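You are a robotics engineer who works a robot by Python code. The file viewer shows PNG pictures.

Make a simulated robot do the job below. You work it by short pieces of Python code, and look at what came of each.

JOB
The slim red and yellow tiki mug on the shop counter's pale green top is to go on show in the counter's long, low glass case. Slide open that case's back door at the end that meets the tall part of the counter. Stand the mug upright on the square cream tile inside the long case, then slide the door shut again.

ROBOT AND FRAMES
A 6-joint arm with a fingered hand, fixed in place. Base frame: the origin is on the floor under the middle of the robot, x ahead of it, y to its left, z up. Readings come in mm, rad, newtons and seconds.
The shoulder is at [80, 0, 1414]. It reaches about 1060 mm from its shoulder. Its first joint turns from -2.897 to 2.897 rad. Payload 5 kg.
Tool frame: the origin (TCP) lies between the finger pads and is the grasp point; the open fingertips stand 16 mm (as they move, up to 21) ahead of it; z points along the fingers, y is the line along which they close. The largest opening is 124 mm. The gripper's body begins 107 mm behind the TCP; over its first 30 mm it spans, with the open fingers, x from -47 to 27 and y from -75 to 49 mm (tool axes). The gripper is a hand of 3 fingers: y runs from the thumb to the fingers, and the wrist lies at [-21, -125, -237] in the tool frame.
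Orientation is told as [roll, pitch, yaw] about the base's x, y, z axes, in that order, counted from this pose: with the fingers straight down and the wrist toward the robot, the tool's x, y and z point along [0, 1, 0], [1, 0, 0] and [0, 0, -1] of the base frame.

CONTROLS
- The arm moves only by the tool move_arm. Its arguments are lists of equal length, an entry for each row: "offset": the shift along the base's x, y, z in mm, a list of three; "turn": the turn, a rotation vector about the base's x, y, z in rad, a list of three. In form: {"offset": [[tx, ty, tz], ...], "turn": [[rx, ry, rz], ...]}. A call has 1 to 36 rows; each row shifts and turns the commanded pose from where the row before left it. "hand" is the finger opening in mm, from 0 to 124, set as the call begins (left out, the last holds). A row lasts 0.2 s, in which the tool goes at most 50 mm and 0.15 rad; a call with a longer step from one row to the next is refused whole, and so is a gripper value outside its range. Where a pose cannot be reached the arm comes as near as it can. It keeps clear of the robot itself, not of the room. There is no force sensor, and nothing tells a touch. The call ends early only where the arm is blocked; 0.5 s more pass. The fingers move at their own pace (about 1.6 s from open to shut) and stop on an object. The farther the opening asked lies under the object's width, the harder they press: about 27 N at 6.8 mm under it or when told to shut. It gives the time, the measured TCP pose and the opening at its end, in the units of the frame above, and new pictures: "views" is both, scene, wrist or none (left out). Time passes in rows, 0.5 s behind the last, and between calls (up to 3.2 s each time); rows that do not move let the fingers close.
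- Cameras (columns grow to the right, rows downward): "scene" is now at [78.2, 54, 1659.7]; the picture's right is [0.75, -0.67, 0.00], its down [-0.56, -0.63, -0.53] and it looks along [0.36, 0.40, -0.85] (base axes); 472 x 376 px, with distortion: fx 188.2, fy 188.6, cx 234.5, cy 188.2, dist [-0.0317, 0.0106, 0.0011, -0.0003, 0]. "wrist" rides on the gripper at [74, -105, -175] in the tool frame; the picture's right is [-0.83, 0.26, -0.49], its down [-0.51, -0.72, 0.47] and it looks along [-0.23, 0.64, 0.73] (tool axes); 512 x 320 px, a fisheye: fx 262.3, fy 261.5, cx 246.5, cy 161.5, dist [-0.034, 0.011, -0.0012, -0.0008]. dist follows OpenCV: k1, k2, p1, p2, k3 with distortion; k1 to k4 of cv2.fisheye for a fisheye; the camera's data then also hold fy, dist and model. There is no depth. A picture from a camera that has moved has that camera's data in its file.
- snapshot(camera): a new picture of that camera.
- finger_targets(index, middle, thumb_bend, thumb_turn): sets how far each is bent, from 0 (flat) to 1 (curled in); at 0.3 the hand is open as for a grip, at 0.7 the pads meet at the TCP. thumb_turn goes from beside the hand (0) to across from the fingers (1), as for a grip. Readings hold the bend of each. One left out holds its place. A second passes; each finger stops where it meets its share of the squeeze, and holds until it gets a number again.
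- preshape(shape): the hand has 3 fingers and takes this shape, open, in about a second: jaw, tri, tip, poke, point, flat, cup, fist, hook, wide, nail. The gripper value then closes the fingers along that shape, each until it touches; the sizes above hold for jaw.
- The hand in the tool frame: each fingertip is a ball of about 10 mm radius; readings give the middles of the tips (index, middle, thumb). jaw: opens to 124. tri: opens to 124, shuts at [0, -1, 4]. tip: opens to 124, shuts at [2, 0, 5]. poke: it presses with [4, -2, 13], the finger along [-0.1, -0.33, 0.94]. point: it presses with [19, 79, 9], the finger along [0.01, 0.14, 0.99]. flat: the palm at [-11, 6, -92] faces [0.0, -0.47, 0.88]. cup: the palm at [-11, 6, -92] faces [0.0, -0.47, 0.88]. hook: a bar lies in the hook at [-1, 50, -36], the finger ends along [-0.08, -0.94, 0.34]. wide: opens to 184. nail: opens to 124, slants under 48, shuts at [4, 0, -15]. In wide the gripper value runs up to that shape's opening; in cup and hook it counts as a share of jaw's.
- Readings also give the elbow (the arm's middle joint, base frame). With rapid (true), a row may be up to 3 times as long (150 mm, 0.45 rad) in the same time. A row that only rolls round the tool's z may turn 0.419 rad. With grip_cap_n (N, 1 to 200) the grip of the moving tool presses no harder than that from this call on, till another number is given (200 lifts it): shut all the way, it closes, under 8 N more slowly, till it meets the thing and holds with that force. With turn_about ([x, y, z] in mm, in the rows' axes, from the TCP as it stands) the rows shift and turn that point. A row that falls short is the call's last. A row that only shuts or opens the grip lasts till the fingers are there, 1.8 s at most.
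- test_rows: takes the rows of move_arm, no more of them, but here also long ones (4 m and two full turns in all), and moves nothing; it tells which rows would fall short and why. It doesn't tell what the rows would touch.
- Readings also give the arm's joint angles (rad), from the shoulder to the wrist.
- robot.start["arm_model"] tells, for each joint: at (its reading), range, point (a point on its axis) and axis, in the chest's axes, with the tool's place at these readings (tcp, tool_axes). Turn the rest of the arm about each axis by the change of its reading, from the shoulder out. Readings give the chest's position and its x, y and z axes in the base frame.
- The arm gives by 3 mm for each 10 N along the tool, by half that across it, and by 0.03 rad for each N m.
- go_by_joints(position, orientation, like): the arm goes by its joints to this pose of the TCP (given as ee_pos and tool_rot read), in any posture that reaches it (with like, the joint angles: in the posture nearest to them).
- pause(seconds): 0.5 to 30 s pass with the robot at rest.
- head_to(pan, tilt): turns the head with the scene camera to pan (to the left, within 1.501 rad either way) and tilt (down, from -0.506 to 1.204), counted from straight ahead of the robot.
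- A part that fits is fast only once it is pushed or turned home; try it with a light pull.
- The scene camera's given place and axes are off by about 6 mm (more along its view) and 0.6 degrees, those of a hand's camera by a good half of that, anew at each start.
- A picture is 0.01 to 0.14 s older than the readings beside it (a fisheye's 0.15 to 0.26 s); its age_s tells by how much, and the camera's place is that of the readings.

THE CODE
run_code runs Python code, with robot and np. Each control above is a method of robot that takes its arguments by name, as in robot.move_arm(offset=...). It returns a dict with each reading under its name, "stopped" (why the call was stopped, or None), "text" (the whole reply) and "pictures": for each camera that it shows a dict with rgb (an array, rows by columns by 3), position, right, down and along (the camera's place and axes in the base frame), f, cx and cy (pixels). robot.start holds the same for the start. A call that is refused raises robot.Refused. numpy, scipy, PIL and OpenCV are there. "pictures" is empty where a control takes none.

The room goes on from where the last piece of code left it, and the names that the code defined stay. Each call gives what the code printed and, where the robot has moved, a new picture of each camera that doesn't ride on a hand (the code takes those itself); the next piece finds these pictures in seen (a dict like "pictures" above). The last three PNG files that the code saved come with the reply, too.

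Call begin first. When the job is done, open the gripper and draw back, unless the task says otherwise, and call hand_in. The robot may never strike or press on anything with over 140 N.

Request:
begin()

```text
The code runs in /workdir/runs/start0.
t: 0.0
ee_pos: [690.2, 283.5, 1222.9]
tool_rot: [-0.002, -0.002, 0.0]
finger_gap: 123.5
shape: jaw
bend: [0.3, 0.3, 0.3, 0.97]
fingertips: [[9.1, 70.7, 3.7], [-16.1, 71.6, 4.9], [0.3, -71.6, 2.4]]
joint angles: [-0.496, 0.827, 0.0, 1.792, -0.323, -2.011, 0.265]
elbow: [371.8, 157.3, 1163.1]
chest position: [0.3, -0.1, 1413.1]
chest axes: [[1.0, 0.0, 0.0], [0.0, 1.0, 0.0], [0.0, 0.0, 1.0]]
head pan, tilt: [0.841, 1.009]
at 0 s; pictures: scene
```

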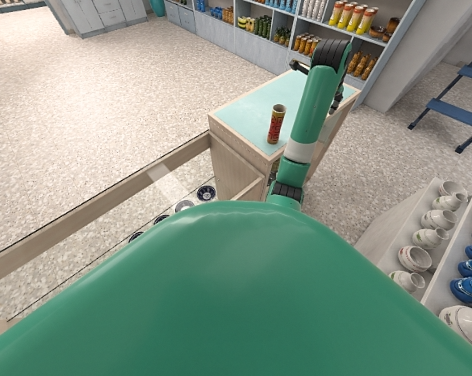

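```python
import pprint
from PIL import Image
print({k:v for k,v in robot.start.items() if k not in('pictures',)})
def save(p,name,s=2):
    im=Image.fromarray(p['rgb']); im=im.resize((im.width*s,im.height*s),Image.LANCZOS); im.save(name)
r=robot.snapshot(camera='wrist')
print({k:v for k,v in r['pictures']['wrist'].items() if k!='rgb'})
save(r['pictures']['wrist'],'w.png')
r=robot.snapshot(camera='scene')
print({k:v for k,v in r['pictures']['scene'].items() if k!='rgb'})
save(r['pictures']['scene'],'s.png',3)
```

```text
{'stopped': None, 'text': 't: 0.0\nee_pos: [690.2, 283.5, 1222.9]\ntool_rot: [-0.002, -0.002, 0.0]\nfinger_gap: 123.5\nshape: jaw\nbend: [0.3, 0.3, 0.3, 0.97]\nfingertips: [[9.1, 70.7, 3.7], [-16.1, 71.6, 4.9], [0.3, -71.6, 2.4]]\njoint angles: [-0.496, 0.827, 0.0, 1.792, -0.323, -2.011, 0.265]\nelbow: [371.8, 157.3, 1163.1]\nchest position: [0.3, -0.1, 1413.1]\nchest axes: [[1.0, 0.0, 0.0], [0.0, 1.0, 0.0], [0.0, 0.0, 1.0]]\nhead pan, tilt: [0.841, 1.009]', 't': 0.0, 'ee_pos': [690.2, 283.5, 1222.9], 'tool_rot': [-0.002, -0.002, 0.0], 'finger_gap': 123.5, 'shape': 'jaw', 'bend': [0.3, 0.3, 0.3, 0.97], 'fingertips': [[9.1, 70.7, 3.7], [-16.1, 71.6, 4.9], [0.3, -71.6, 2.4]], 'joint angles': [-0.496, 0.827, 0.0, 1.792, -0.323, -2.011, 0.265], 'elbow': [371.8, 157.3, 1163.1], 'chest position': [0.3, -0.1, 1413.1], 'chest axes': [[1.0, 0.0, 0.0], [0.0, 1.0, 0.0], [0.0, 0.0, 1.0]], 'head pan, tilt': [0.841, 1.009], 'arm_model': {'at': [-0.49567, 0.82729, 0.0, 1.79228, -0.32271, -2.0101, 0.26529], 'range': [[-2.86234, 2.86234], [-1.15192, 2.16421], [0.0, 0.0], [0.03491, 2.56563], [-2.86234, 2.86234], [-2.00713, 0.95993], [-3.00197, 3.00197]], 'point': [[80.0, -0.1, 106.9], [80.0, -0.1, 0.2], [160.6, 43.5, -84.1], [372.3, 158.0, -251.5], [454.1, 202.3, -169.2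], [563.9, 261.6, 47.7], [606.2, 261.7, -8.0]], 'axis': [[0.0, 0.0, -1.0], [0.4757, -0.8796, 0.0], [0.0, 0.0, 0.0], [0.4757, -0.8796, 0.0], [0.4386, 0.2371, 0.8668], [0.2093, -0.965, 0.1581], [0.6045, 0.0006, -0.7966]], 'slides': [False, False, False, False, False, False, False], 'tcp': [689.5, 283.1, -189.3], 'tool_axes': [[-0.0005, 1.0, 0.0004], [1.0, 0.0005, 0.0034], [0.0034, 0.0004, -1.0]]}}
{'position': array([ 583.7,  356.3, 1399.4]), 'right': array([ 0.2613, -0.8299,  0.493 ]), 'down': array([-0.7193, -0.508 , -0.4738]), 'along': array([ 0.6436, -0.2308, -0.7298]), 'f': 262.3, 'cx': 246.5, 'cy': 161.5, 'fy': 261.5, 'dist': array([-0.034 ,  0.011 , -0.0012, -0.0008]), 'model': 'fisheye', 'age_s': 0.244}
{'position': array([  78.2,   54. , 1659.7]), 'right': array([ 0.7455, -0.6666,  0.    ]), 'down': array([-0.5638, -0.6305, -0.5335]), 'along': array([ 0.3556,  0.3977, -0.8458]), 'f': 188.2, 'cx': 234.5, 'cy': 188.2, 'fy': 188.6, 'dist': array([-0.0317,  0.0106,  0.0011, -0.0003,  0.    ]), 'model': 'radial', 'age_s': 0.085}
at 0 s; pictures: w.png, s.png
```

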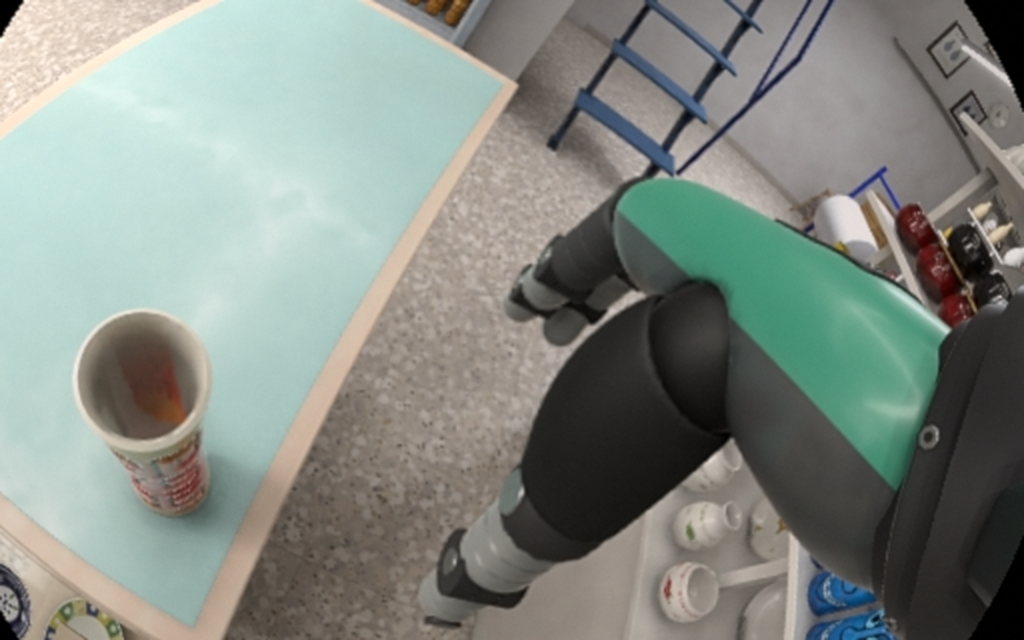

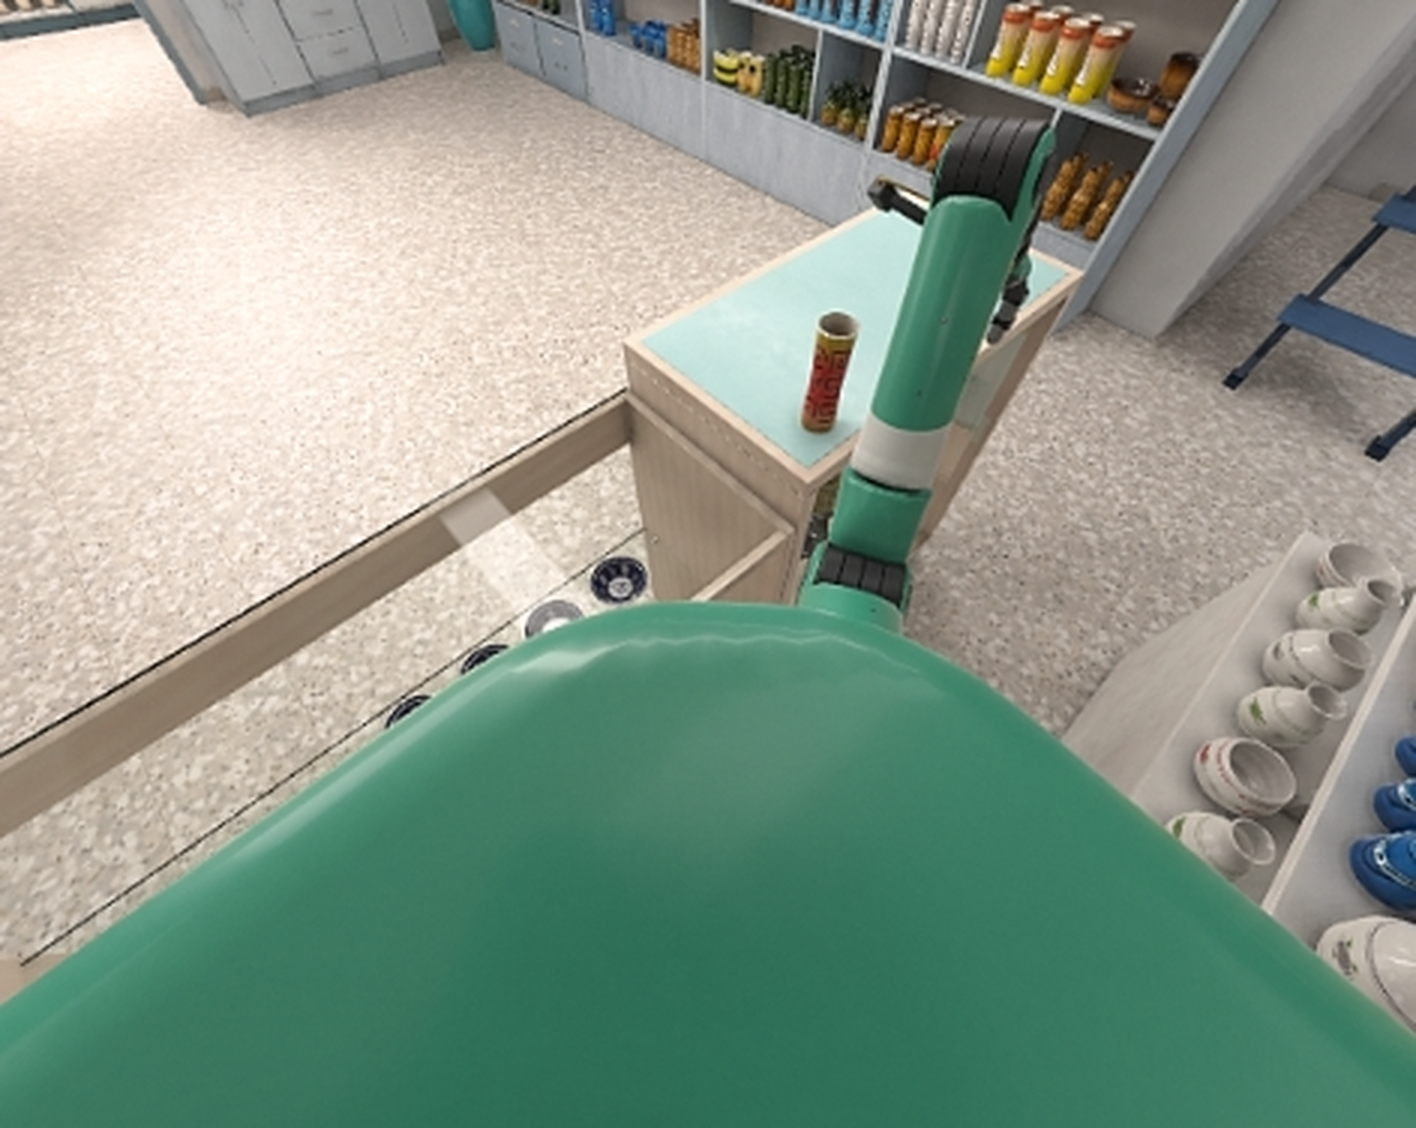

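```python
import cv2, pickle
from scipy.spatial.transform import Rotation as Rot
P={}
P['s0']=r['pictures']['scene']
P['w0']=robot.snapshot(camera='wrist')['pictures']['wrist']
for i,(pa,ti) in enumerate([(1.5,0.9),(1.5,0.45),(0.0,0.9)]):
    r=robot.head_to(pan=pa,tilt=ti)
    P['h%d'%i]=r['pictures']['scene']
    save(P['h%d'%i],'h%d.png'%i,2)
    print({k:v for k,v in r['pictures']['scene'].items() if k!='rgb'})
```

```text
{'position': array([  35.6,   79.1, 1668. ]), 'right': array([ 0.9975, -0.0703,  0.    ]), 'down': array([-0.0551, -0.7812, -0.6218]), 'along': array([ 0.0437,  0.6203, -0.7832]), 'f': 188.2, 'cx': 234.5, 'cy': 188.2, 'fy': 188.6, 'dist': array([-0.0317,  0.0106,  0.0011, -0.0003,  0.    ]), 'model': 'radial', 'age_s': 0.087}
{'position': array([  36.9,   97. , 1708.2]), 'right': array([ 0.9975, -0.0702,  0.    ]), 'down': array([-0.0307, -0.4352, -0.8998]), 'along': array([ 0.0632,  0.8976, -0.4363]), 'f': 188.2, 'cx': 234.5, 'cy': 188.2, 'fy': 188.6, 'dist': array([-0.0317,  0.0106,  0.0011, -0.0003,  0.    ]), 'model': 'radial', 'age_s': 0.083}
{'position': array([1.0910e+02, 1.0000e-01, 1.6679e+03]), 'right': array([ 5.e-04, -1.e+00,  0.e+00]), 'down': array([-7.840e-01, -4.000e-04, -6.208e-01]), 'along': array([ 6.208e-01,  3.000e-04, -7.840e-01]), 'f': 188.2, 'cx': 234.5, 'cy': 188.2, 'fy': 188.6, 'dist': array([-0.0317,  0.0106,  0.0011, -0.0003,  0.    ]), 'model': 'radial', 'age_s': 0.11}
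at 5 s; pictures: scene, h0.png, h1.png, h2.png
```

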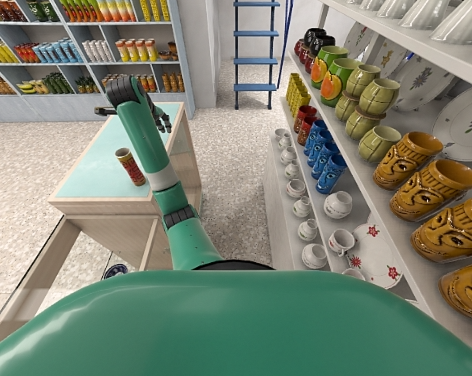

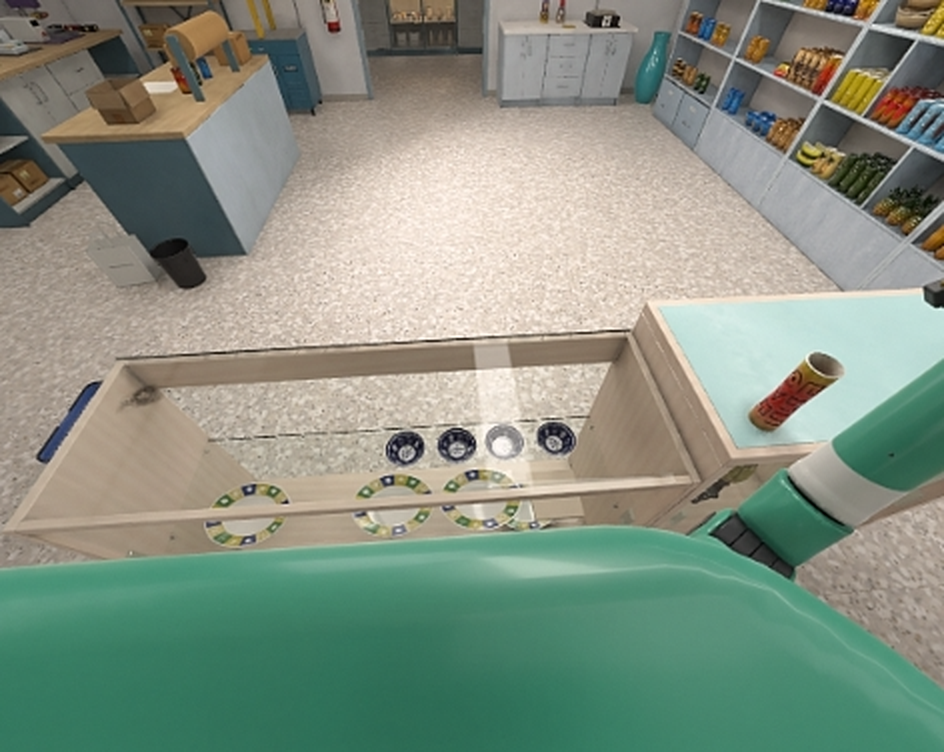

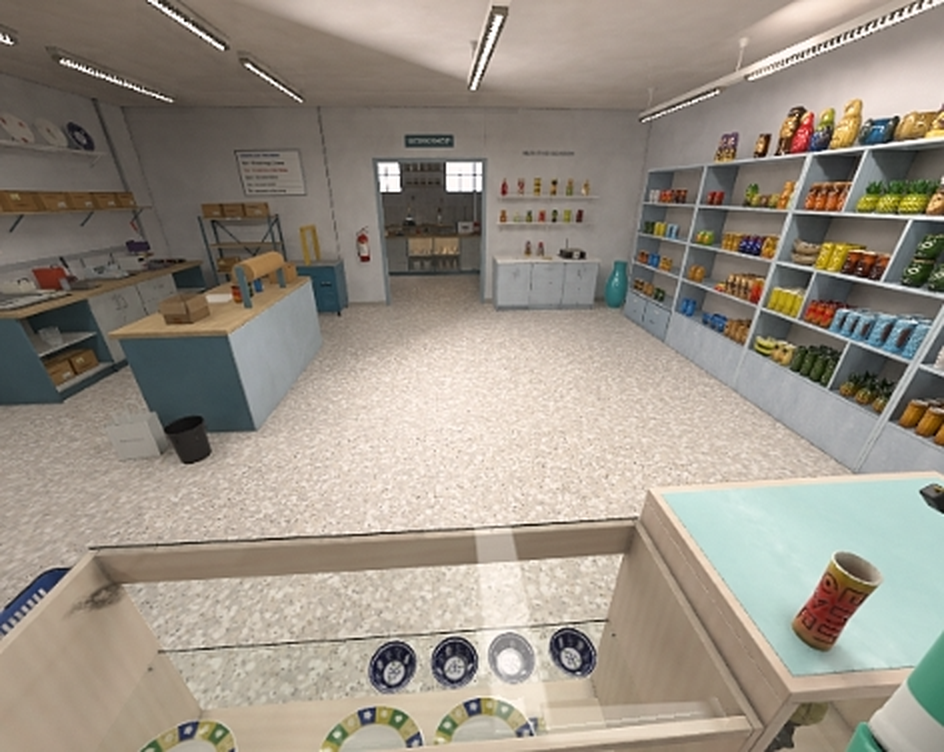

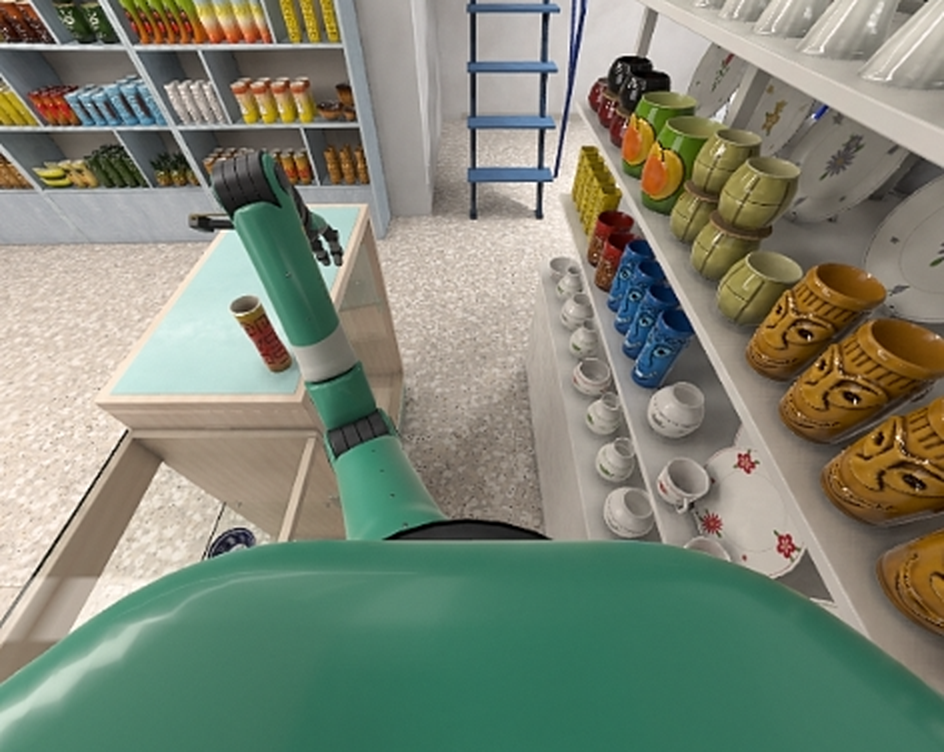

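```python
np.set_printoptions(precision=3,suppress=True)
def Kmat(p): return np.array([[p['f'],0,p['cx']],[0,p.get('fy',p['f']),p['cy']],[0,0,1.]])
def Rc(p): return np.array([p['right'],p['down'],p['along']]).T
def ray(p,u,v):
    pt=np.array([[[u,v]]],float)
    if p['model']=='fisheye':
        x=(u-p['cx'])/p['f']; y=(v-p['cy'])/p['fy']; td=np.hypot(x,y); th=td; k=p['dist']
        for _ in range(30): th=td/(1+k[0]*th**2+k[1]*th**4+k[2]*th**6+k[3]*th**8)
        d=np.array([x/max(td,1e-9)*np.sin(th),y/max(td,1e-9)*np.sin(th),np.cos(th)])
    else:
        n=cv2.undistortPointsIter(pt,Kmat(p),np.array(p['dist']),None,None,(3,100,1e-9))[0,0]
        d=np.array([n[0],n[1],1.])
    d=Rc(p)@d
    return np.array(p['position'],float),d/np.linalg.norm(d)
def proj(p,X):
    X=np.atleast_2d(np.array(X,float)); c=(X-p['position'])@Rc(p)
    if p['model']=='fisheye':
        rr=np.hypot(c[:,0],c[:,1]); th=np.arctan2(rr,c[:,2]); k=p['dist']
        td=th*(1+k[0]*th**2+k[1]*th**4+k[2]*th**6+k[3]*th**8)
        return np.c_[p['cx']+p['f']*td*c[:,0]/np.maximum(rr,1e-9),p['cy']+p['fy']*td*c[:,1]/np.maximum(rr,1e-9)]
    return cv2.projectPoints(c,np.zeros(3),np.zeros(3),Kmat(p),np.array(p['dist']))[0][:,0]
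def hit(p,u,v,ax,val):
    o,d=ray(p,u,v); return o+d*(val-o[ax])/d[ax]
def tri(obs):
    A=np.zeros((3,3));b=np.zeros(3);rs=[]
    for p,u,v in obs:
        o,d=ray(p,u,v);M=np.eye(3)-np.outer(d,d);A+=M;b+=M@o;rs.append((o,M))
    X=np.linalg.solve(A,b)
    return X,np.array([np.linalg.norm(M@(X-o)) for o,M in rs])
def S(u,s): return (u+0.5)/s-0.5
def o_(k,u,v,s): return (P[k],S(u,s),S(v,s))
print('mug top',tri([o_('s0',838,323,3),o_('w0',143,378,2),o_('h0',823,365,2),o_('h2',245,303,2)]))
print('green corner near',tri([o_('s0',808,467,3),o_('w0',193,625,2),o_('h0',738,447,2),o_('h2',298,393,2)]))
print('green corner far',tri([o_('s0',1066,270,3),o_('w0',503,85,2),o_('h2',358,208,2)]))
print('green corner left',tri([o_('s0',641,343,3),o_('h0',658,307,2),o_('h1',663,492,2),o_('h2',110,394,2)]))
```

```text
mug top (array([ 636.423,  418.158, 1215.685]), array([3.93 , 3.578, 6.988, 6.404]))
green corner near (array([ 556.935,  361.743, 1048.712]), array([ 4.587,  2.142,  8.054, 10.488]))
green corner far (array([1266.059,  359.732, 1072.136]), array([6.314, 2.652, 4.597]))
green corner left (array([611.391, 832.372, 979.599]), array([2.93 , 1.086, 7.771, 5.619]))
at 5 s; pictures: none, as the robot has not moved
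```

```python
from scipy.optimize import least_squares
AM=robot.start['arm_model']
q0=np.array(AM['at']); PT=np.array(AM['point']); AX=np.array(AM['axis']); RNG=np.array(AM['range'])
CH=np.array([0.3,-0.1,1413.1])
T0=np.array(AM['tcp']); RT0=np.array(AM['tool_axes']).T
R00=np.array([[0,1,0],[1,0,0],[0,0,-1.]]).T
def fk(q):
    R=np.eye(3);t=np.zeros(3);pts=[]
    for i in range(7):
        pts.append(R@PT[i]+t+CH)
        if i==2: continue
        a=AX[i]/np.linalg.norm(AX[i]); Ri=Rot.from_rotvec(a*(q[i]-q0[i])).as_matrix()
        t=R@(PT[i]-Ri@PT[i])+t; R=R@Ri
    return R@T0+t+CH,R@RT0,np.array(pts)
def rpy2R(rpy): return Rot.from_euler('xyz',rpy).as_matrix()@R00
def R2rpy(R): return Rot.from_matrix(R@R00.T).as_euler('xyz')
IDX=[0,1,3,4,5,6]
def ik(p,R,qi):
    def f(x):
        q=np.zeros(7);q[IDX]=x;a,b,_=fk(q)
        return np.r_[a-p,300*Rot.from_matrix(b@R.T).as_rotvec()]
    lo=RNG[IDX,0]-1e-3;hi=RNG[IDX,1]+1e-3
    s=least_squares(f,np.clip(np.array(qi)[IDX],lo+1e-4,hi-1e-4),bounds=(lo,hi),max_nfev=60)
    q=np.zeros(7);q[IDX]=s.x
    return q,np.linalg.norm(s.fun)
def ikall(p,R,n=14):
    out=[];rs=np.random.RandomState(0)
    for i in range(n):
        q,e=ik(p,R,RNG[:,0]+rs.rand(7)*(RNG[:,1]-RNG[:,0]))
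        if e<1 and not any(np.abs(q-o).max()<0.05 for o in out): out.append(q)
    return out
def Rzy(z,y):
    z=np.array(z,float);z/=np.linalg.norm(z);y=np.array(y,float);y-=z*(y@z);y/=np.linalg.norm(y)
    return np.array([np.cross(y,z),y,z]).T
print(fk(q0))
for q in [[0,0,0,0,0,0,0],[0,0,0,1.57,0,0,0],[0,1.57,0,0,0,0,0],[0,0,0,1.57,0,-1,0]]:
    a,b,c=fk(np.array(q,float));print(q,a,'\n',b.T,'\n',c[[1,3,5]])
print(robot.test_rows.__doc__)
```

```text
(array([ 689.8,  283. , 1223.8]), array([[-0.001,  1.   ,  0.003],
       [ 1.   ,  0.001,  0.   ],
       [ 0.   ,  0.003, -1.   ]]), array([[  80.3,   -0.2, 1520. ],
       [  80.3,   -0.2, 1413.3],
       [ 160.9,   43.4, 1329. ],
       [ 372.6,  157.9, 1161.6],
       [ 454.4,  202.2, 1243.9],
       [ 564.2,  261.5, 1460.8],
       [ 606.5,  261.6, 1405.1]]))
[0, 0, 0, 0, 0, 0, 0] [ 37.165  21.129 365.612] 
 [[-0.     1.    -0.   ]
 [ 0.799  0.    -0.602]
 [-0.602 -0.    -0.799]] 
 [[  80.3     -0.2   1413.3  ]
 [ 119.96    -0.179  998.312]
 [  80.332   -0.189  630.352]]
[0, 0, 0, 1.57, 0, 0, 0] [752.592  21.196 915.015] 
 [[-0.     1.    -0.   ]
 [ 0.602  0.     0.798]
 [ 0.798  0.    -0.602]] 
 [[  80.3     -0.2   1413.3  ]
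 [ 119.96    -0.179  998.312]
 [ 487.889   -0.151  958.391]]
[0, 1.57, 0, 0, 0, 0, 0] [1127.951   21.231 1369.333] 
 [[-0.     1.    -0.   ]
 [ 0.602  0.     0.798]
 [ 0.798  0.    -0.602]] 
 [[  80.3     -0.2   1413.3  ]
 [ 495.319   -0.144 1452.63 ]
 [ 863.248   -0.116 1412.709]]
[0, 0, 0, 1.57, 0, -1, 0] [594.409  21.184 712.214] 
 [[-0.     1.    -0.   ]
 [ 0.997  0.    -0.076]
 [-0.076 -0.    -0.997]] 
 [[  80.3     -0.2   1413.3  ]
 [ 119.96    -0.179  998.312]
 [ 487.889   -0.151  958.391]]
None
at 5 s; pictures: none, as the robot has not moved
```

```python
for i,(pa,ti) in enumerate([(-0.75,0.9),(-1.5,0.9),(1.5,1.2)]):
    r=robot.head_to(pan=pa,tilt=ti)
    P['g%d'%i]=r['pictures']['scene']
    save(P['g%d'%i],'g%d.png'%i,2)
print('case corner',tri([o_('s0',790,530,3),o_('h0',697,482,2),o_('h1',748,722,2),o_('h2',314,432,2)]))
for z in (950,1000,1050):
    print(z,hit(*o_('h0',697,482,2),2,z),hit(*o_('h0',15,528,2),2,z),hit(*o_('h0',120,358,2),2,z),hit(*o_('h0',630,331,2),2,z))
```

```text
case corner (array([585.357, 393.183, 837.751]), array([2.674, 5.61 , 9.356, 3.008]))
950 [514.036 346.885 950.   ] [-802.068  348.291  950.   ] [-822.947  774.878  950.   ] [521.722 775.836 950.   ]
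1000 [ 480.719  328.237 1000.   ] [-743.735  329.545 1000.   ] [-763.16   726.426 1000.   ] [ 487.869  727.317 1000.   ]
1050 [ 447.402  309.589 1050.   ] [-685.401  310.799 1050.   ] [-703.372  677.973 1050.   ] [ 454.017  678.798 1050.   ]
at 11 s; pictures: scene, g0.png, g1.png, g2.png
```

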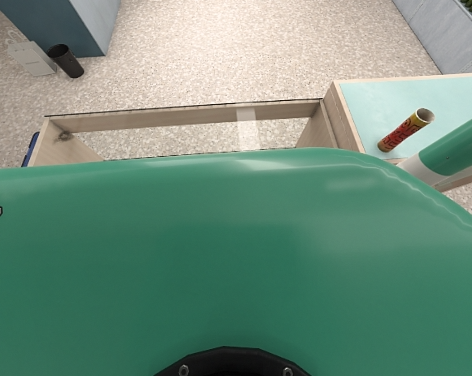

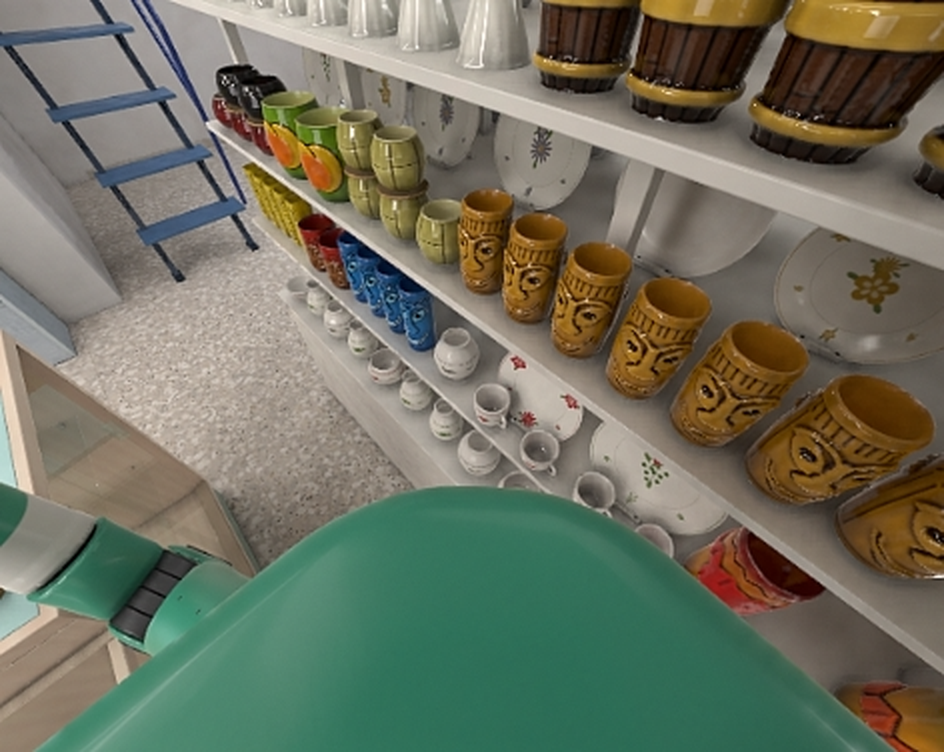

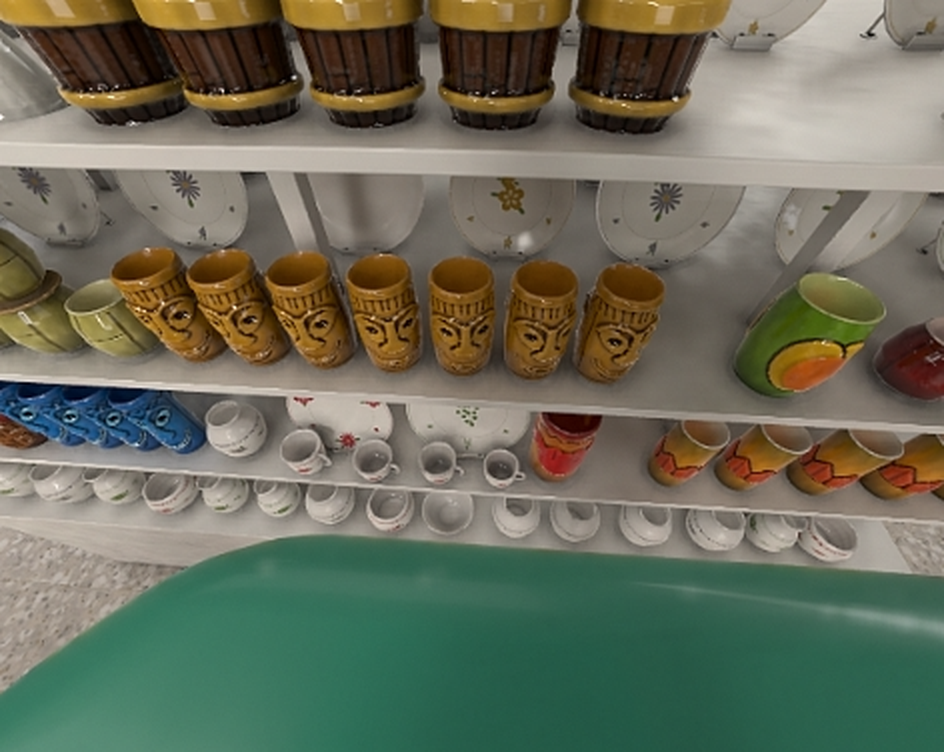

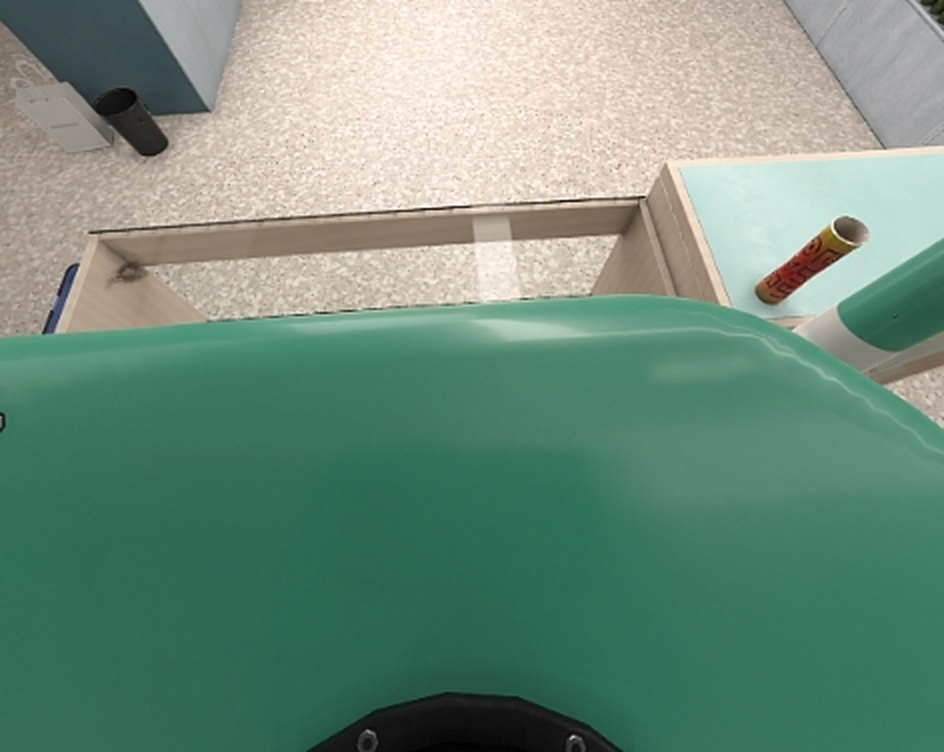

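```python
print('white pot',tri([o_('h2',686,393,2),o_('g0',456,339,2),o_('g1',225,412,2)]))
print('amber1',tri([o_('h2',848,287,2),o_('g0',487,205,2),o_('g1',146,268,2)]))
print('cup',tri([o_('h2',685,478,2),o_('g0',492,398,2),o_('g1',301,445,2)]))
print('low pot',tri([o_('h2',597,373,2),o_('g0',386,362,2),o_('g1',165,489,2),o_('s0',1260,775,3)]))
CAMT=np.array([74,-105,-175.])
w=P['w0'];Rt=rpy2R([-0.002,-0.002,0.]);CAMR=Rt.T@Rc(w);CAMT=Rt.T@(w['position']-np.array([690.2,283.5,1222.9]));print(CAMR,CAMT)
qn=np.array(r['joint angles'])
def viewposes(c,t,n=24):
    c=np.array(c,float);a=np.array(t,float)-c;a/=np.linalg.norm(a)
    rt=np.cross(a,[0,0,1.]);rt/=np.linalg.norm(rt);dn=np.cross(a,rt)
    for ang in np.arange(n)*2*np.pi/n:
        Rcam=np.array([rt,dn,a]).T@Rot.from_rotvec([0,0,ang]).as_matrix()
        R=Rcam@CAMR.T;p=c-R@CAMT
        for q in ikall(p,R,5):
            _,_,pts=fk(q)
            print(round(np.degrees(ang)),'tcp',p.round(),'rpy',R2rpy(R).round(2),'q',q.round(2),'el',pts[3].round(),'wr',pts[5].round())
viewposes([420,60,1100],[280,400,700],12)
```

```text
white pot (array([ 591.538, -478.24 ,  994.993]), array([4.668, 3.756, 1.089]))
amber1 (array([ 443.451, -421.842, 1407.624]), array([1.235, 1.628, 1.563]))
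cup (array([ 409.173, -423.594,  973.777]), array([2.026, 1.649, 0.406]))
low pot (array([ 849.346, -393.943,  747.96 ]), array([7.444, 2.634, 9.421, 6.645]))
[[-0.831 -0.507 -0.229]
 [ 0.262 -0.72   0.642]
 [-0.491  0.473  0.732]] [  72.446 -106.147 -176.858]
150 tcp [333. 211. 968.] rpy [ 1.01  1.39 -0.35] q [ 0.07 -0.33  0.    2.29  0.91 -1.93  1.57] el [ -17.    6. 1008.] wr [ 338.  -18. 1110.]
180 tcp [351. 224. 972.] rpy [-0.67  1.29 -2.4 ] q [-0.09 -0.33  0.    2.4   0.77 -1.9   2.22] el [ -17.   -9. 1008.] wr [ 325.   21. 1147.]
210 tcp [373. 228. 969.] rpy [-0.76  0.94 -2.87] q [-0.24 -0.23  0.    2.41  0.65 -1.98  2.88] el [  25.  -14. 1000.] wr [ 339.   64. 1179.]
at 11 s; pictures: none, as the robot has not moved
```

```python
print('A');viewposes([560,0,1000],[280,400,700],12)
print('B');viewposes([400,-50,900],[300,400,700],12)
print('C');viewposes([600,50,1200],[350,400,800],12)
```

```text
A
B
120 tcp [318. 142. 834.] rpy [2.12 0.92 0.84] q [ 0.46 -0.22  0.    1.47  1.17 -1.96  0.55] el [  34.   23. 1000.] wr [ 336. -127.  847.]
150 tcp [332. 151. 849.] rpy [2.92 1.25 1.36] q [ 0.46 -0.33  0.    1.69  1.13 -1.9   1.14] el [  -8.   44. 1008.] wr [ 306. -113.  892.]
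180 tcp [352. 159. 855.] rpy [-1.94  1.16  2.5 ] q [ 0.39 -0.39  0.    1.88  1.07 -1.84  1.77] el [ -33.   46. 1015.] wr [304. -91. 943.]
210 tcp [374. 161. 850.] rpy [-1.37  0.79  2.77] q [ 0.26 -0.37  0.    1.98  0.99 -1.82  2.42] el [ -28.   29. 1012.] wr [329. -66. 987.]
270 tcp [400. 152. 816.] rpy [-0.74  0.01  2.59] q [ 0.1  -0.14  0.    1.85  0.93 -1.96 -2.69] el [ 61.   2. 997.] wr [ 430.  -34. 1008.]
C
at 11 s; pictures: none, as the robot has not moved
```

```python
ST={'r':r}
def cur():
    r=ST['r'];return np.array(r['ee_pos'],float),rpy2R(r['tool_rot']),np.array(r['joint angles'],float)
def show(r):
    ST['r']=r
    print('t',r['t'],'pos',r['ee_pos'],'rpy',r['tool_rot'],'gap',r['finger_gap'],'q',r['joint angles'],'stopped',r['stopped'])
    return r
def rows_from(poses,p,R):
    off=[];tr=[]
    for a,b in poses:
        off.append([float(x) for x in a-p]);tr.append([float(x) for x in Rot.from_matrix(b@R.T).as_rotvec()]);p,R=a,b
    return off,tr
def lin(p,R,p1,R1,step=30,astep=0.1):
    p1=np.array(p1,float);rv=Rot.from_matrix(R1@R.T).as_rotvec()
    n=max(1,int(np.ceil(max(np.linalg.norm(p1-p)/step,np.linalg.norm(rv)/astep))))
    return [(p+(p1-p)*i/n,Rot.from_rotvec(rv*i/n).as_matrix()@R) for i in range(1,n+1)]
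def jpath(qa,qb,step=30,astep=0.1):
    qa=np.array(qa,float);qb=np.array(qb,float)
    n=1
    while True:
        ps=[fk(qa+(qb-qa)*i/n)[:2] for i in range(n+1)]
        o,t=rows_from(ps[1:],*ps[0])
        if np.linalg.norm(o,axis=1).max()<=step and np.linalg.norm(t,axis=1).max()<=astep: return ps[1:]
        n+=1
def trace(poses,q=None,every=3):
    if q is None:q=cur()[2]
    for i,(a,b) in enumerate(poses):
        q,e=ik(a,b,q);pts=fk(q)[2]
        if i%every==0 or i==len(poses)-1 or e>1: print(i,'tcp',a.round(),'cam',(a+b@CAMT).round(),'wr',pts[5].round(),'el',pts[3].round(),'q',q.round(2),'e',round(e,1))
    return q
def test(poses):
    p,R,_=cur();o,t=rows_from(poses,p,R)
    if len(o)>36:
        k=int(np.ceil(len(poses)/35));ps=poses[k-1::k]+[poses[-1]];o,t=rows_from(ps,p,R)
    print(robot.test_rows(offset=o,turn=t)['text'])
def run(poses,**kw):
    p,R,_=cur();o,t=rows_from(poses,p,R)
    for i in range(0,len(o),36):
        r=robot.move_arm(offset=o[i:i+36],turn=t[i:i+36],**kw);ST['r']=r
        if r['stopped']:break
    return show(r)
def go(p1,R1=None,step=30,astep=0.1,**kw):
    p,R,_=cur();return run(lin(p,R,p1,R if R1 is None else R1,step,astep),**kw)
def wshot(name,s=2):
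    robot.pause(seconds=0.5)
    r=robot.snapshot(camera='wrist');P[name]=r['pictures']['wrist'];save(P[name],name+'.png',s);return P[name]
for q in ([0.1,0.1,0,2.0,0.9,-1.9,2.4],[0.1,0.0,0,2.1,0.8,-1.95,2.2],[0.0,0.3,0,2.0,0.8,-1.95,2.2]):
    a,b,pts=fk(np.array(q));print(a,a+b@CAMT,(b@CAMR).T,pts[[3,5]])
qa=cur()[2];qm=np.array([0.0,0.7,0,1.8,-0.3,-1.95,0.27]);qb=np.array([0.1,0.0,0,2.1,0.8,-1.95,2.2])
path=jpath(qa,qm)+jpath(qm,qb);trace(path);test(path)
```

```text
[ 560.067  169.239 1001.527] [ 594.722  -21.182 1103.181] [[-0.988 -0.143  0.057]
 [-0.048  0.634  0.772]
 [-0.146  0.76  -0.634]] [[ 160.79    -8.251 1004.345]
 [ 496.751  -41.889 1155.888]]
[509.454 161.27  976.929] [ 555.522  -10.622 1103.916] [[-0.965 -0.262 -0.014]
 [-0.201  0.705  0.68 ]
 [-0.168  0.66  -0.733]] [[ 119.764   -4.138  998.312]
 [ 455.725  -37.782 1149.855]]
[ 608.904  203.318 1081.366] [ 645.418   36.882 1218.335] [[-0.913 -0.357 -0.2  ]
 [-0.401  0.681  0.613]
 [-0.083  0.639 -0.764]] [[ 240.826   -0.167 1028.568]
 [ 541.63    -0.106 1244.168]]
0 tcp [ 700.  257. 1217.] cam [ 597.  334. 1394.] wr [ 575.  242. 1455.] el [ 376.  145. 1158.] q [-0.45  0.82  0.    1.79 -0.32 -2.01  0.27] e 0.0
3 tcp [ 724.  179. 1198.] cam [ 633.  268. 1376.] wr [ 601.  179. 1438.] el [ 384.  104. 1148.] q [-0.33  0.78  0.    1.79 -0.32 -1.99  0.27] e 0.0
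6 tcp [ 738.   98. 1180.] cam [ 661.  198. 1358.] wr [ 619.  113. 1421.] el [ 386.   64. 1138.] q [-0.21  0.75  0.    1.8  -0.31 -1.98  0.27] e 0.0
9 tcp [ 741.   16. 1161.] cam [ 679.  124. 1340.] wr [ 629.   45. 1404.] el [ 383.   25. 1128.] q [-0.08  0.72  0.    1.8  -0.3  -1.96  0.27] e 0.0
12 tcp [ 732.  -27. 1133.] cam [ 684.   75. 1320.] wr [ 625.   -3. 1379.] el [ 369.   -1. 1112.] q [ 0.    0.67  0.    1.81 -0.25 -1.95  0.36] e 0.0
15 tcp [ 713.    7. 1090.] cam [ 678.   71. 1297.] wr [ 609.  -10. 1338.] el [ 338.   -5. 1086.] q [ 0.02  0.57  0.    1.85 -0.1  -1.95  0.62] e 0.0
18 tcp [ 689.   40. 1056.] cam [ 668.   61. 1272.] wr [ 590.  -16. 1300.] el [ 306.   -7. 1063.] q [ 0.03  0.48  0.    1.9   0.05 -1.95  0.88] e 0.0
21 tcp [ 659.   70. 1028.] cam [ 655.   48. 1246.] wr [ 568.  -22. 1264.] el [ 272.   -9. 1043.] q [ 0.05  0.38  0.    1.94  0.2  -1.95  1.15] e 0.0
24 tcp [ 626.   97. 1007.] cam [ 639.   31. 1215.] wr [ 543.  -28. 1231.] el [ 235.   -9. 1026.] q [ 0.06  0.29  0.    1.98  0.35 -1.95  1.41] e 0.0
27 tcp [590. 122. 992.] cam [ 617.   15. 1181.] wr [ 516.  -32. 1201.] el [ 198.   -9. 1013.] q [ 0.07  0.19  0.    2.02  0.5  -1.95  1.67] e 0.0
30 tcp [551. 143. 982.] cam [ 590.    0. 1143.] wr [ 487.  -35. 1174.] el [ 159.   -7. 1004.] q [ 0.09  0.1   0.    2.06  0.65 -1.95  1.94] e 0.0
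33 tcp [509. 161. 977.] cam [ 556.  -11. 1104.] wr [ 456.  -38. 1150.] el [120.  -4. 998.] q [ 0.1  -0.    0.    2.1   0.8  -1.95  2.2 ] e 0.0
every row is in reach
fingertips at the last pose, as now bent (base frame): [[503.0, 151.0, 907.0], [480.0, 159.0, 910.0], [525.0, 174.0, 1047.0]]
at 11 s; pictures: scene
```

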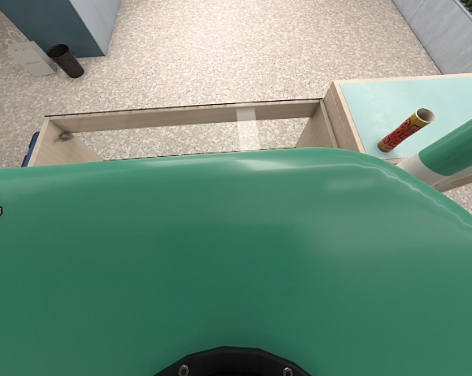

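```python
robot.head_to(pan=0.6,tilt=0.9)
run(path)
p=wshot('w1')
```

```text
t 19.6 pos [508.5, 160.3, 978.3] rpy [-0.669, 1.302, -2.524] gap 123.7 q [0.101, 0.002, 0.0, 2.103, 0.799, -1.953, 2.203] stopped None
at 20 s; pictures: scene, w1.png
```

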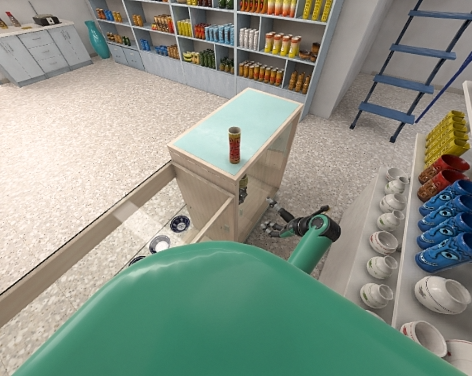

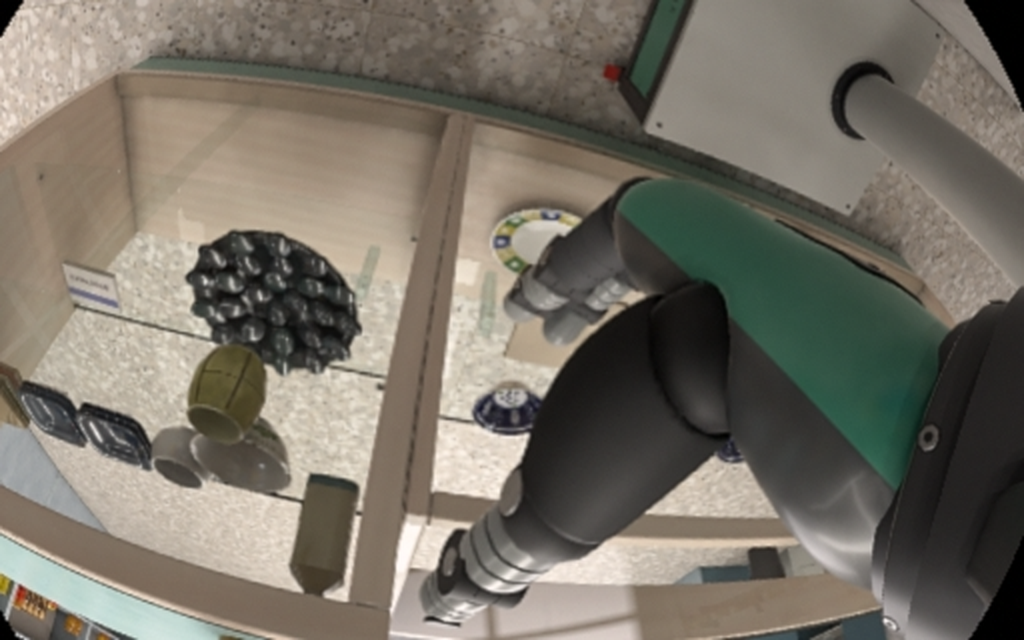

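```python
def rect(p,target,f=500,W=1000,H=750,name='rect.png',up=(0,0,1.),pts=None):
    a=np.array(target,float)-p['position'];a/=np.linalg.norm(a)
    rt=np.cross(a,up);rt/=np.linalg.norm(rt);dn=np.cross(a,rt)
    uu,vv=np.meshgrid((np.arange(W)-W/2)/f,(np.arange(H)-H/2)/f)
    D=uu.reshape(-1,1)*rt+vv.reshape(-1,1)*dn+a
    m=proj(p,p['position']+D*500).reshape(H,W,2).astype(np.float32)
    im=cv2.remap(p['rgb'],m[...,0],m[...,1],cv2.INTER_CUBIC)
    v=dict(rgb=im,position=p['position'],right=rt,down=dn,along=a,f=f,fy=f,cx=W/2,cy=H/2,dist=np.zeros(5),model='radial')
    if pts is not None:
        im=im.copy()
        for x,y in proj(v,pts): cv2.circle(im,(int(x),int(y)),2,(255,0,255),-1)
    if name: Image.fromarray(im).save(name)
    return v
P['r1']=rect(P['w1'],[450,370,700],f=500)
print('pull',hit(*o_('w1',490,275,2),1,365),hit(*o_('w1',486,335,2),1,365))
print('pole',hit(*o_('w1',868,100,2),2,300),hit(*o_('w1',645,130,2),2,300),hit(*o_('w1',848,215,2),2,300))
viewposes([480,-30,1000],[100,370,620],12)
```

```text
pull [465.02  365.    602.324] [467.234 365.    707.282]
pole [-141.867  -15.283  300.   ] [244.586 222.074 300.   ] [-251.484  217.296  300.   ]
at 20 s; pictures: rect.png
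```

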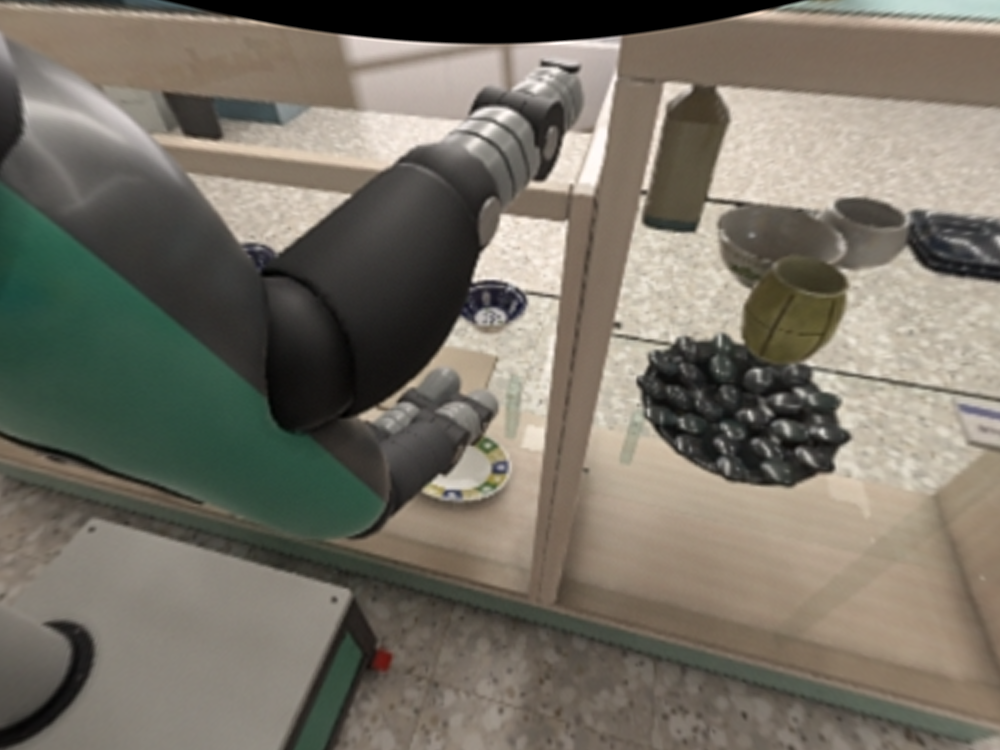

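```python
def viewposes2(c,t,px=(130,150),n=12,pr=True):
    c=np.array(c,float);a=np.array(t,float)-c;a/=np.linalg.norm(a)
    d=Rc(P['w0']).T@ray(P['w0'],*px)[1]
    Ra=Rot.align_vectors([[0,0,1.]],[d])[0].as_matrix()
    rt=np.cross(a,[0,0,1.]);rt/=np.linalg.norm(rt);dn=np.cross(a,rt);out=[]
    for ang in np.arange(n)*2*np.pi/n:
        Rcam=np.array([rt,dn,a]).T@Rot.from_rotvec([0,0,ang]).as_matrix()@Ra
        R=Rcam@CAMR.T;p=c-R@CAMT
        for q in ikall(p,R,5):
            _,_,pts=fk(q);out.append((p,R,q))
            if pr:print(len(out)-1,round(np.degrees(ang)),'tcp',p.round(),'rpy',R2rpy(R).round(2),'q',q.round(2),'el',pts[3].round(),'wr',pts[5].round())
    return out
print('A');VA=viewposes2([300,80,950],[330,400,620])
print('B');VB=viewposes2([330,50,750],[350,400,620])
print('C');VC=viewposes2([250,150,1000],[330,450,620])
```

```text
A
0 0 tcp [402. 166. 776.] rpy [ 0.23 -0.13  0.92] q [ 0.01 -0.29  0.    1.91  0.76 -1.34 -0.94] el [   0.    0. 1004.] wr [370.  -2. 984.]
1 30 tcp [360. 141. 749.] rpy [0.5  0.12 0.54] q [ 0.09 -0.35  0.    1.89  0.68 -1.36 -0.52] el [ -23.    9. 1009.] wr [342. -24. 960.]
2 60 tcp [306. 136. 739.] rpy [0.67 0.44 0.21] q [ 0.15 -0.43  0.    1.92  0.61 -1.41 -0.08] el [ -57.   20. 1020.] wr [302. -33. 948.]
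3 90 tcp [253. 151. 748.] rpy [ 0.73  0.8  -0.13] q [ 0.14 -0.54  0.    1.98  0.56 -1.48  0.43] el [ -96.   25. 1037.] wr [260. -26. 951.]
4 150 tcp [206. 222. 813.] rpy [-0.49  1.28 -2.03] q [-0.19 -0.68  0.    2.17  0.68 -1.51  1.74] el [-145.  -43. 1065.] wr [213.  25. 996.]
5 180 tcp [223. 259. 851.] rpy [-1.08  1.   -2.95] q [-0.37 -0.65  0.    2.24  0.77 -1.47  2.45] el [-123.  -80. 1058.] wr [ 220.   55. 1026.]
6 240 tcp [319. 289. 888.] rpy [-1.01  0.29  2.59] q [-0.39 -0.45  0.    2.23  0.89 -1.42 -2.66] el [ -52.  -55. 1022.] wr [ 288.   86. 1062.]
7 270 tcp [372. 274. 879.] rpy [-0.79 -0.01  2.25] q [-0.31 -0.35  0.    2.16  0.9  -1.4  -2.18] el [ -20.  -32. 1010.] wr [ 330.   79. 1059.]
8 300 tcp [408. 242. 851.] rpy [-0.49 -0.2   1.83] q [-0.2  -0.29  0.    2.07  0.88 -1.37 -1.75] el [   2.  -16. 1004.] wr [ 363.   58. 1041.]
9 330 tcp [419. 203. 814.] rpy [-0.12 -0.25  1.37] q [-0.09 -0.27  0.    1.98  0.83 -1.34 -1.34] el [   9.   -7. 1003.] wr [ 377.   28. 1014.]
B
0 0 tcp [432. 205. 634.] rpy [ 0.49 -0.5   0.88] q [ 0.11  0.03  0.    0.9   1.39 -1.24 -1.69] el [ 132.   -6. 1000.] wr [402. -37. 749.]
1 30 tcp [392. 193. 597.] rpy [ 0.86 -0.15  0.57] q [ 0.16  0.06  0.    0.74  1.31 -1.19 -1.29] el [ 143.  -10. 1001.] wr [376. -47. 716.]
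2 60 tcp [339. 191. 583.] rpy [1.11 0.27 0.4 ] q [ 0.2   0.01  0.    0.73  1.19 -1.19 -0.81] el [123.  -9. 999.] wr [337. -51. 700.]
3 150 tcp [233. 234. 683.] rpy [-2.73  1.37  2.08] q [ 0.13 -0.36  0.    1.31  1.04 -1.51  0.99] el [ -30.   14. 1011.] wr [244. -22. 765.]
4 180 tcp [248. 252. 734.] rpy [-1.9   0.97  2.68] q [ 0.04 -0.42  0.    1.48  1.16 -1.57  1.64] el [ -53.    6. 1018.] wr [249.  -7. 805.]
5 210 tcp [288. 264. 771.] rpy [-1.64  0.51  2.68] q [-0.02 -0.41  0.    1.58  1.29 -1.58  2.27] el [ -48.   -2. 1017.] wr [275.   3. 837.]
6 240 tcp [342. 266. 784.] rpy [-1.41  0.08  2.56] q [-0.03 -0.34  0.    1.59  1.39 -1.54  2.85] el [ -21.   -3. 1009.] wr [315.   7. 853.]
7 270 tcp [395. 258. 771.] rpy [-1.11 -0.32  2.34] q [-0.01 -0.24  0.    1.5   1.45 -1.47 -2.91] el [  19.   -1. 1001.] wr [357.   3. 849.]
8 300 tcp [434. 242. 735.] rpy [-0.67 -0.61  1.94] q [ 0.02 -0.14  0.    1.33  1.46 -1.39 -2.46] el [ 63.   0. 997.] wr [391.  -8. 826.]
9 330 tcp [447. 222. 684.] rpy [-0.06 -0.69  1.38] q [ 0.07 -0.04  0.    1.12  1.44 -1.31 -2.07] el [102.  -2. 997.] wr [408. -22. 789.]
C
0 0 tcp [361. 203. 819.] rpy [ 0.19 -0.06  0.76] q [-0.26 -0.43  0.    2.16  0.49 -1.2  -0.49] el [ -51.  -35. 1019.] wr [ 306.   61. 1041.]
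1 30 tcp [315. 183. 794.] rpy [0.43 0.17 0.37] q [-0.21 -0.52  0.    2.16  0.44 -1.21 -0.05] el [ -87.  -36. 1033.] wr [ 275.   41. 1019.]
2 60 tcp [260. 186. 785.] rpy [0.58 0.47 0.  ] q [-0.25 -0.62  0.    2.18  0.4  -1.22  0.48] el [-123.  -51. 1053.] wr [ 234.   38. 1008.]
3 90 tcp [211. 210. 793.] rpy [ 0.61  0.79 -0.39] q [-0.44 -0.71  0.    2.22  0.38 -1.21  1.15] el [-137. -102. 1073.] wr [ 193.   53. 1011.]
4 180 tcp [202. 330. 886.] rpy [-0.94  0.97 -3.  ] q [-1.03 -0.59  0.    2.36  0.41 -1.19 -3.  ] el [ -22. -170. 1047.] wr [ 168.  146. 1079.]
5 210 tcp [247. 350. 911.] rpy [-1.02  0.64  2.82] q [-0.94 -0.49  0.    2.36  0.47 -1.22 -2.53] el [ -13. -129. 1028.] wr [ 200.  164. 1100.]
6 240 tcp [302. 347. 920.] rpy [-0.93  0.32  2.45] q [-0.8  -0.4   0.    2.34  0.52 -1.23 -2.1 ] el [  -6.  -90. 1016.] wr [ 241.  167. 1111.]
7 270 tcp [351. 323. 911.] rpy [-0.73  0.05  2.08] q [-0.65 -0.35  0.    2.3   0.54 -1.23 -1.69] el [  -2.  -63. 1010.] wr [ 282.  153. 1109.]
8 300 tcp [381. 283. 887.] rpy [-0.45 -0.12  1.66] q [-0.5  -0.33  0.    2.24  0.55 -1.21 -1.3 ] el [  -6.  -47. 1008.] wr [ 310.  125. 1093.]
9 330 tcp [385. 239. 853.] rpy [-0.13 -0.16  1.2 ] q [-0.37 -0.36  0.    2.19  0.53 -1.2  -0.9 ] el [ -22.  -40. 1011.] wr [ 319.   91. 1068.]
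at 20 s; pictures: none, as the robot has not moved
```

```python
q1,e=ik(VB[6][0]+[40,-40,30],VB[6][1],VB[6][2]);print(q1,e)
path=jpath(cur()[2],q1);trace(path);test(path)
run(path)
p=wshot('w2');P['r2']=rect(p,[380,380,620],f=600,name='r2.png')
```

```text
[ 0.12  -0.274  0.     1.623  1.357 -1.704  2.929] 2.697821456447938e-13
0 tcp [504. 166. 967.] cam [ 553.  -12. 1084.] wr [ 455.  -39. 1135.] el [113.  -4. 998.] q [ 0.1  -0.02  0.    2.07  0.83 -1.94  2.25] e 0.0
3 tcp [485. 181. 933.] cam [ 538.  -14. 1017.] wr [ 450.  -39. 1084.] el [ 92.  -1. 997.] q [ 0.11 -0.07  0.    1.98  0.94 -1.89  2.38] e 0.0
6 tcp [463. 195. 902.] cam [511. -13. 951.] wr [ 437.  -39. 1032.] el [ 71.   1. 997.] q [ 0.11 -0.12  0.    1.89  1.04 -1.84  2.52] e 0.0
9 tcp [439. 207. 871.] cam [474.  -8. 888.] wr [417. -38. 981.] el [ 49.   3. 998.] q [ 0.11 -0.17  0.    1.8   1.15 -1.8   2.66] e 0.0
12 tcp [411. 217. 842.] cam [426.  -1. 830.] wr [389. -36. 931.] el [  28.    6. 1000.] q [ 0.12 -0.22  0.    1.71  1.25 -1.75  2.79] e 0.0
15 tcp [382. 226. 814.] cam [370.  10. 780.] wr [355. -33. 883.] el [   7.    9. 1003.] q [ 0.12 -0.27  0.    1.62  1.36 -1.7   2.93] e 0.0
every row is in reach
fingertips at the last pose, as now bent (base frame): [[325.0, 267.0, 799.0], [325.0, 273.0, 824.0], [443.0, 189.0, 819.0]]
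t 23.7 pos [380.9, 226.7, 812.7] rpy [-1.405, 0.069, 2.561] gap 123.7 q [0.115, -0.267, 0.0, 1.613, 1.36, -1.703, 2.93] stopped None
at 24 s; pictures: scene, w2.png, r2.png
```

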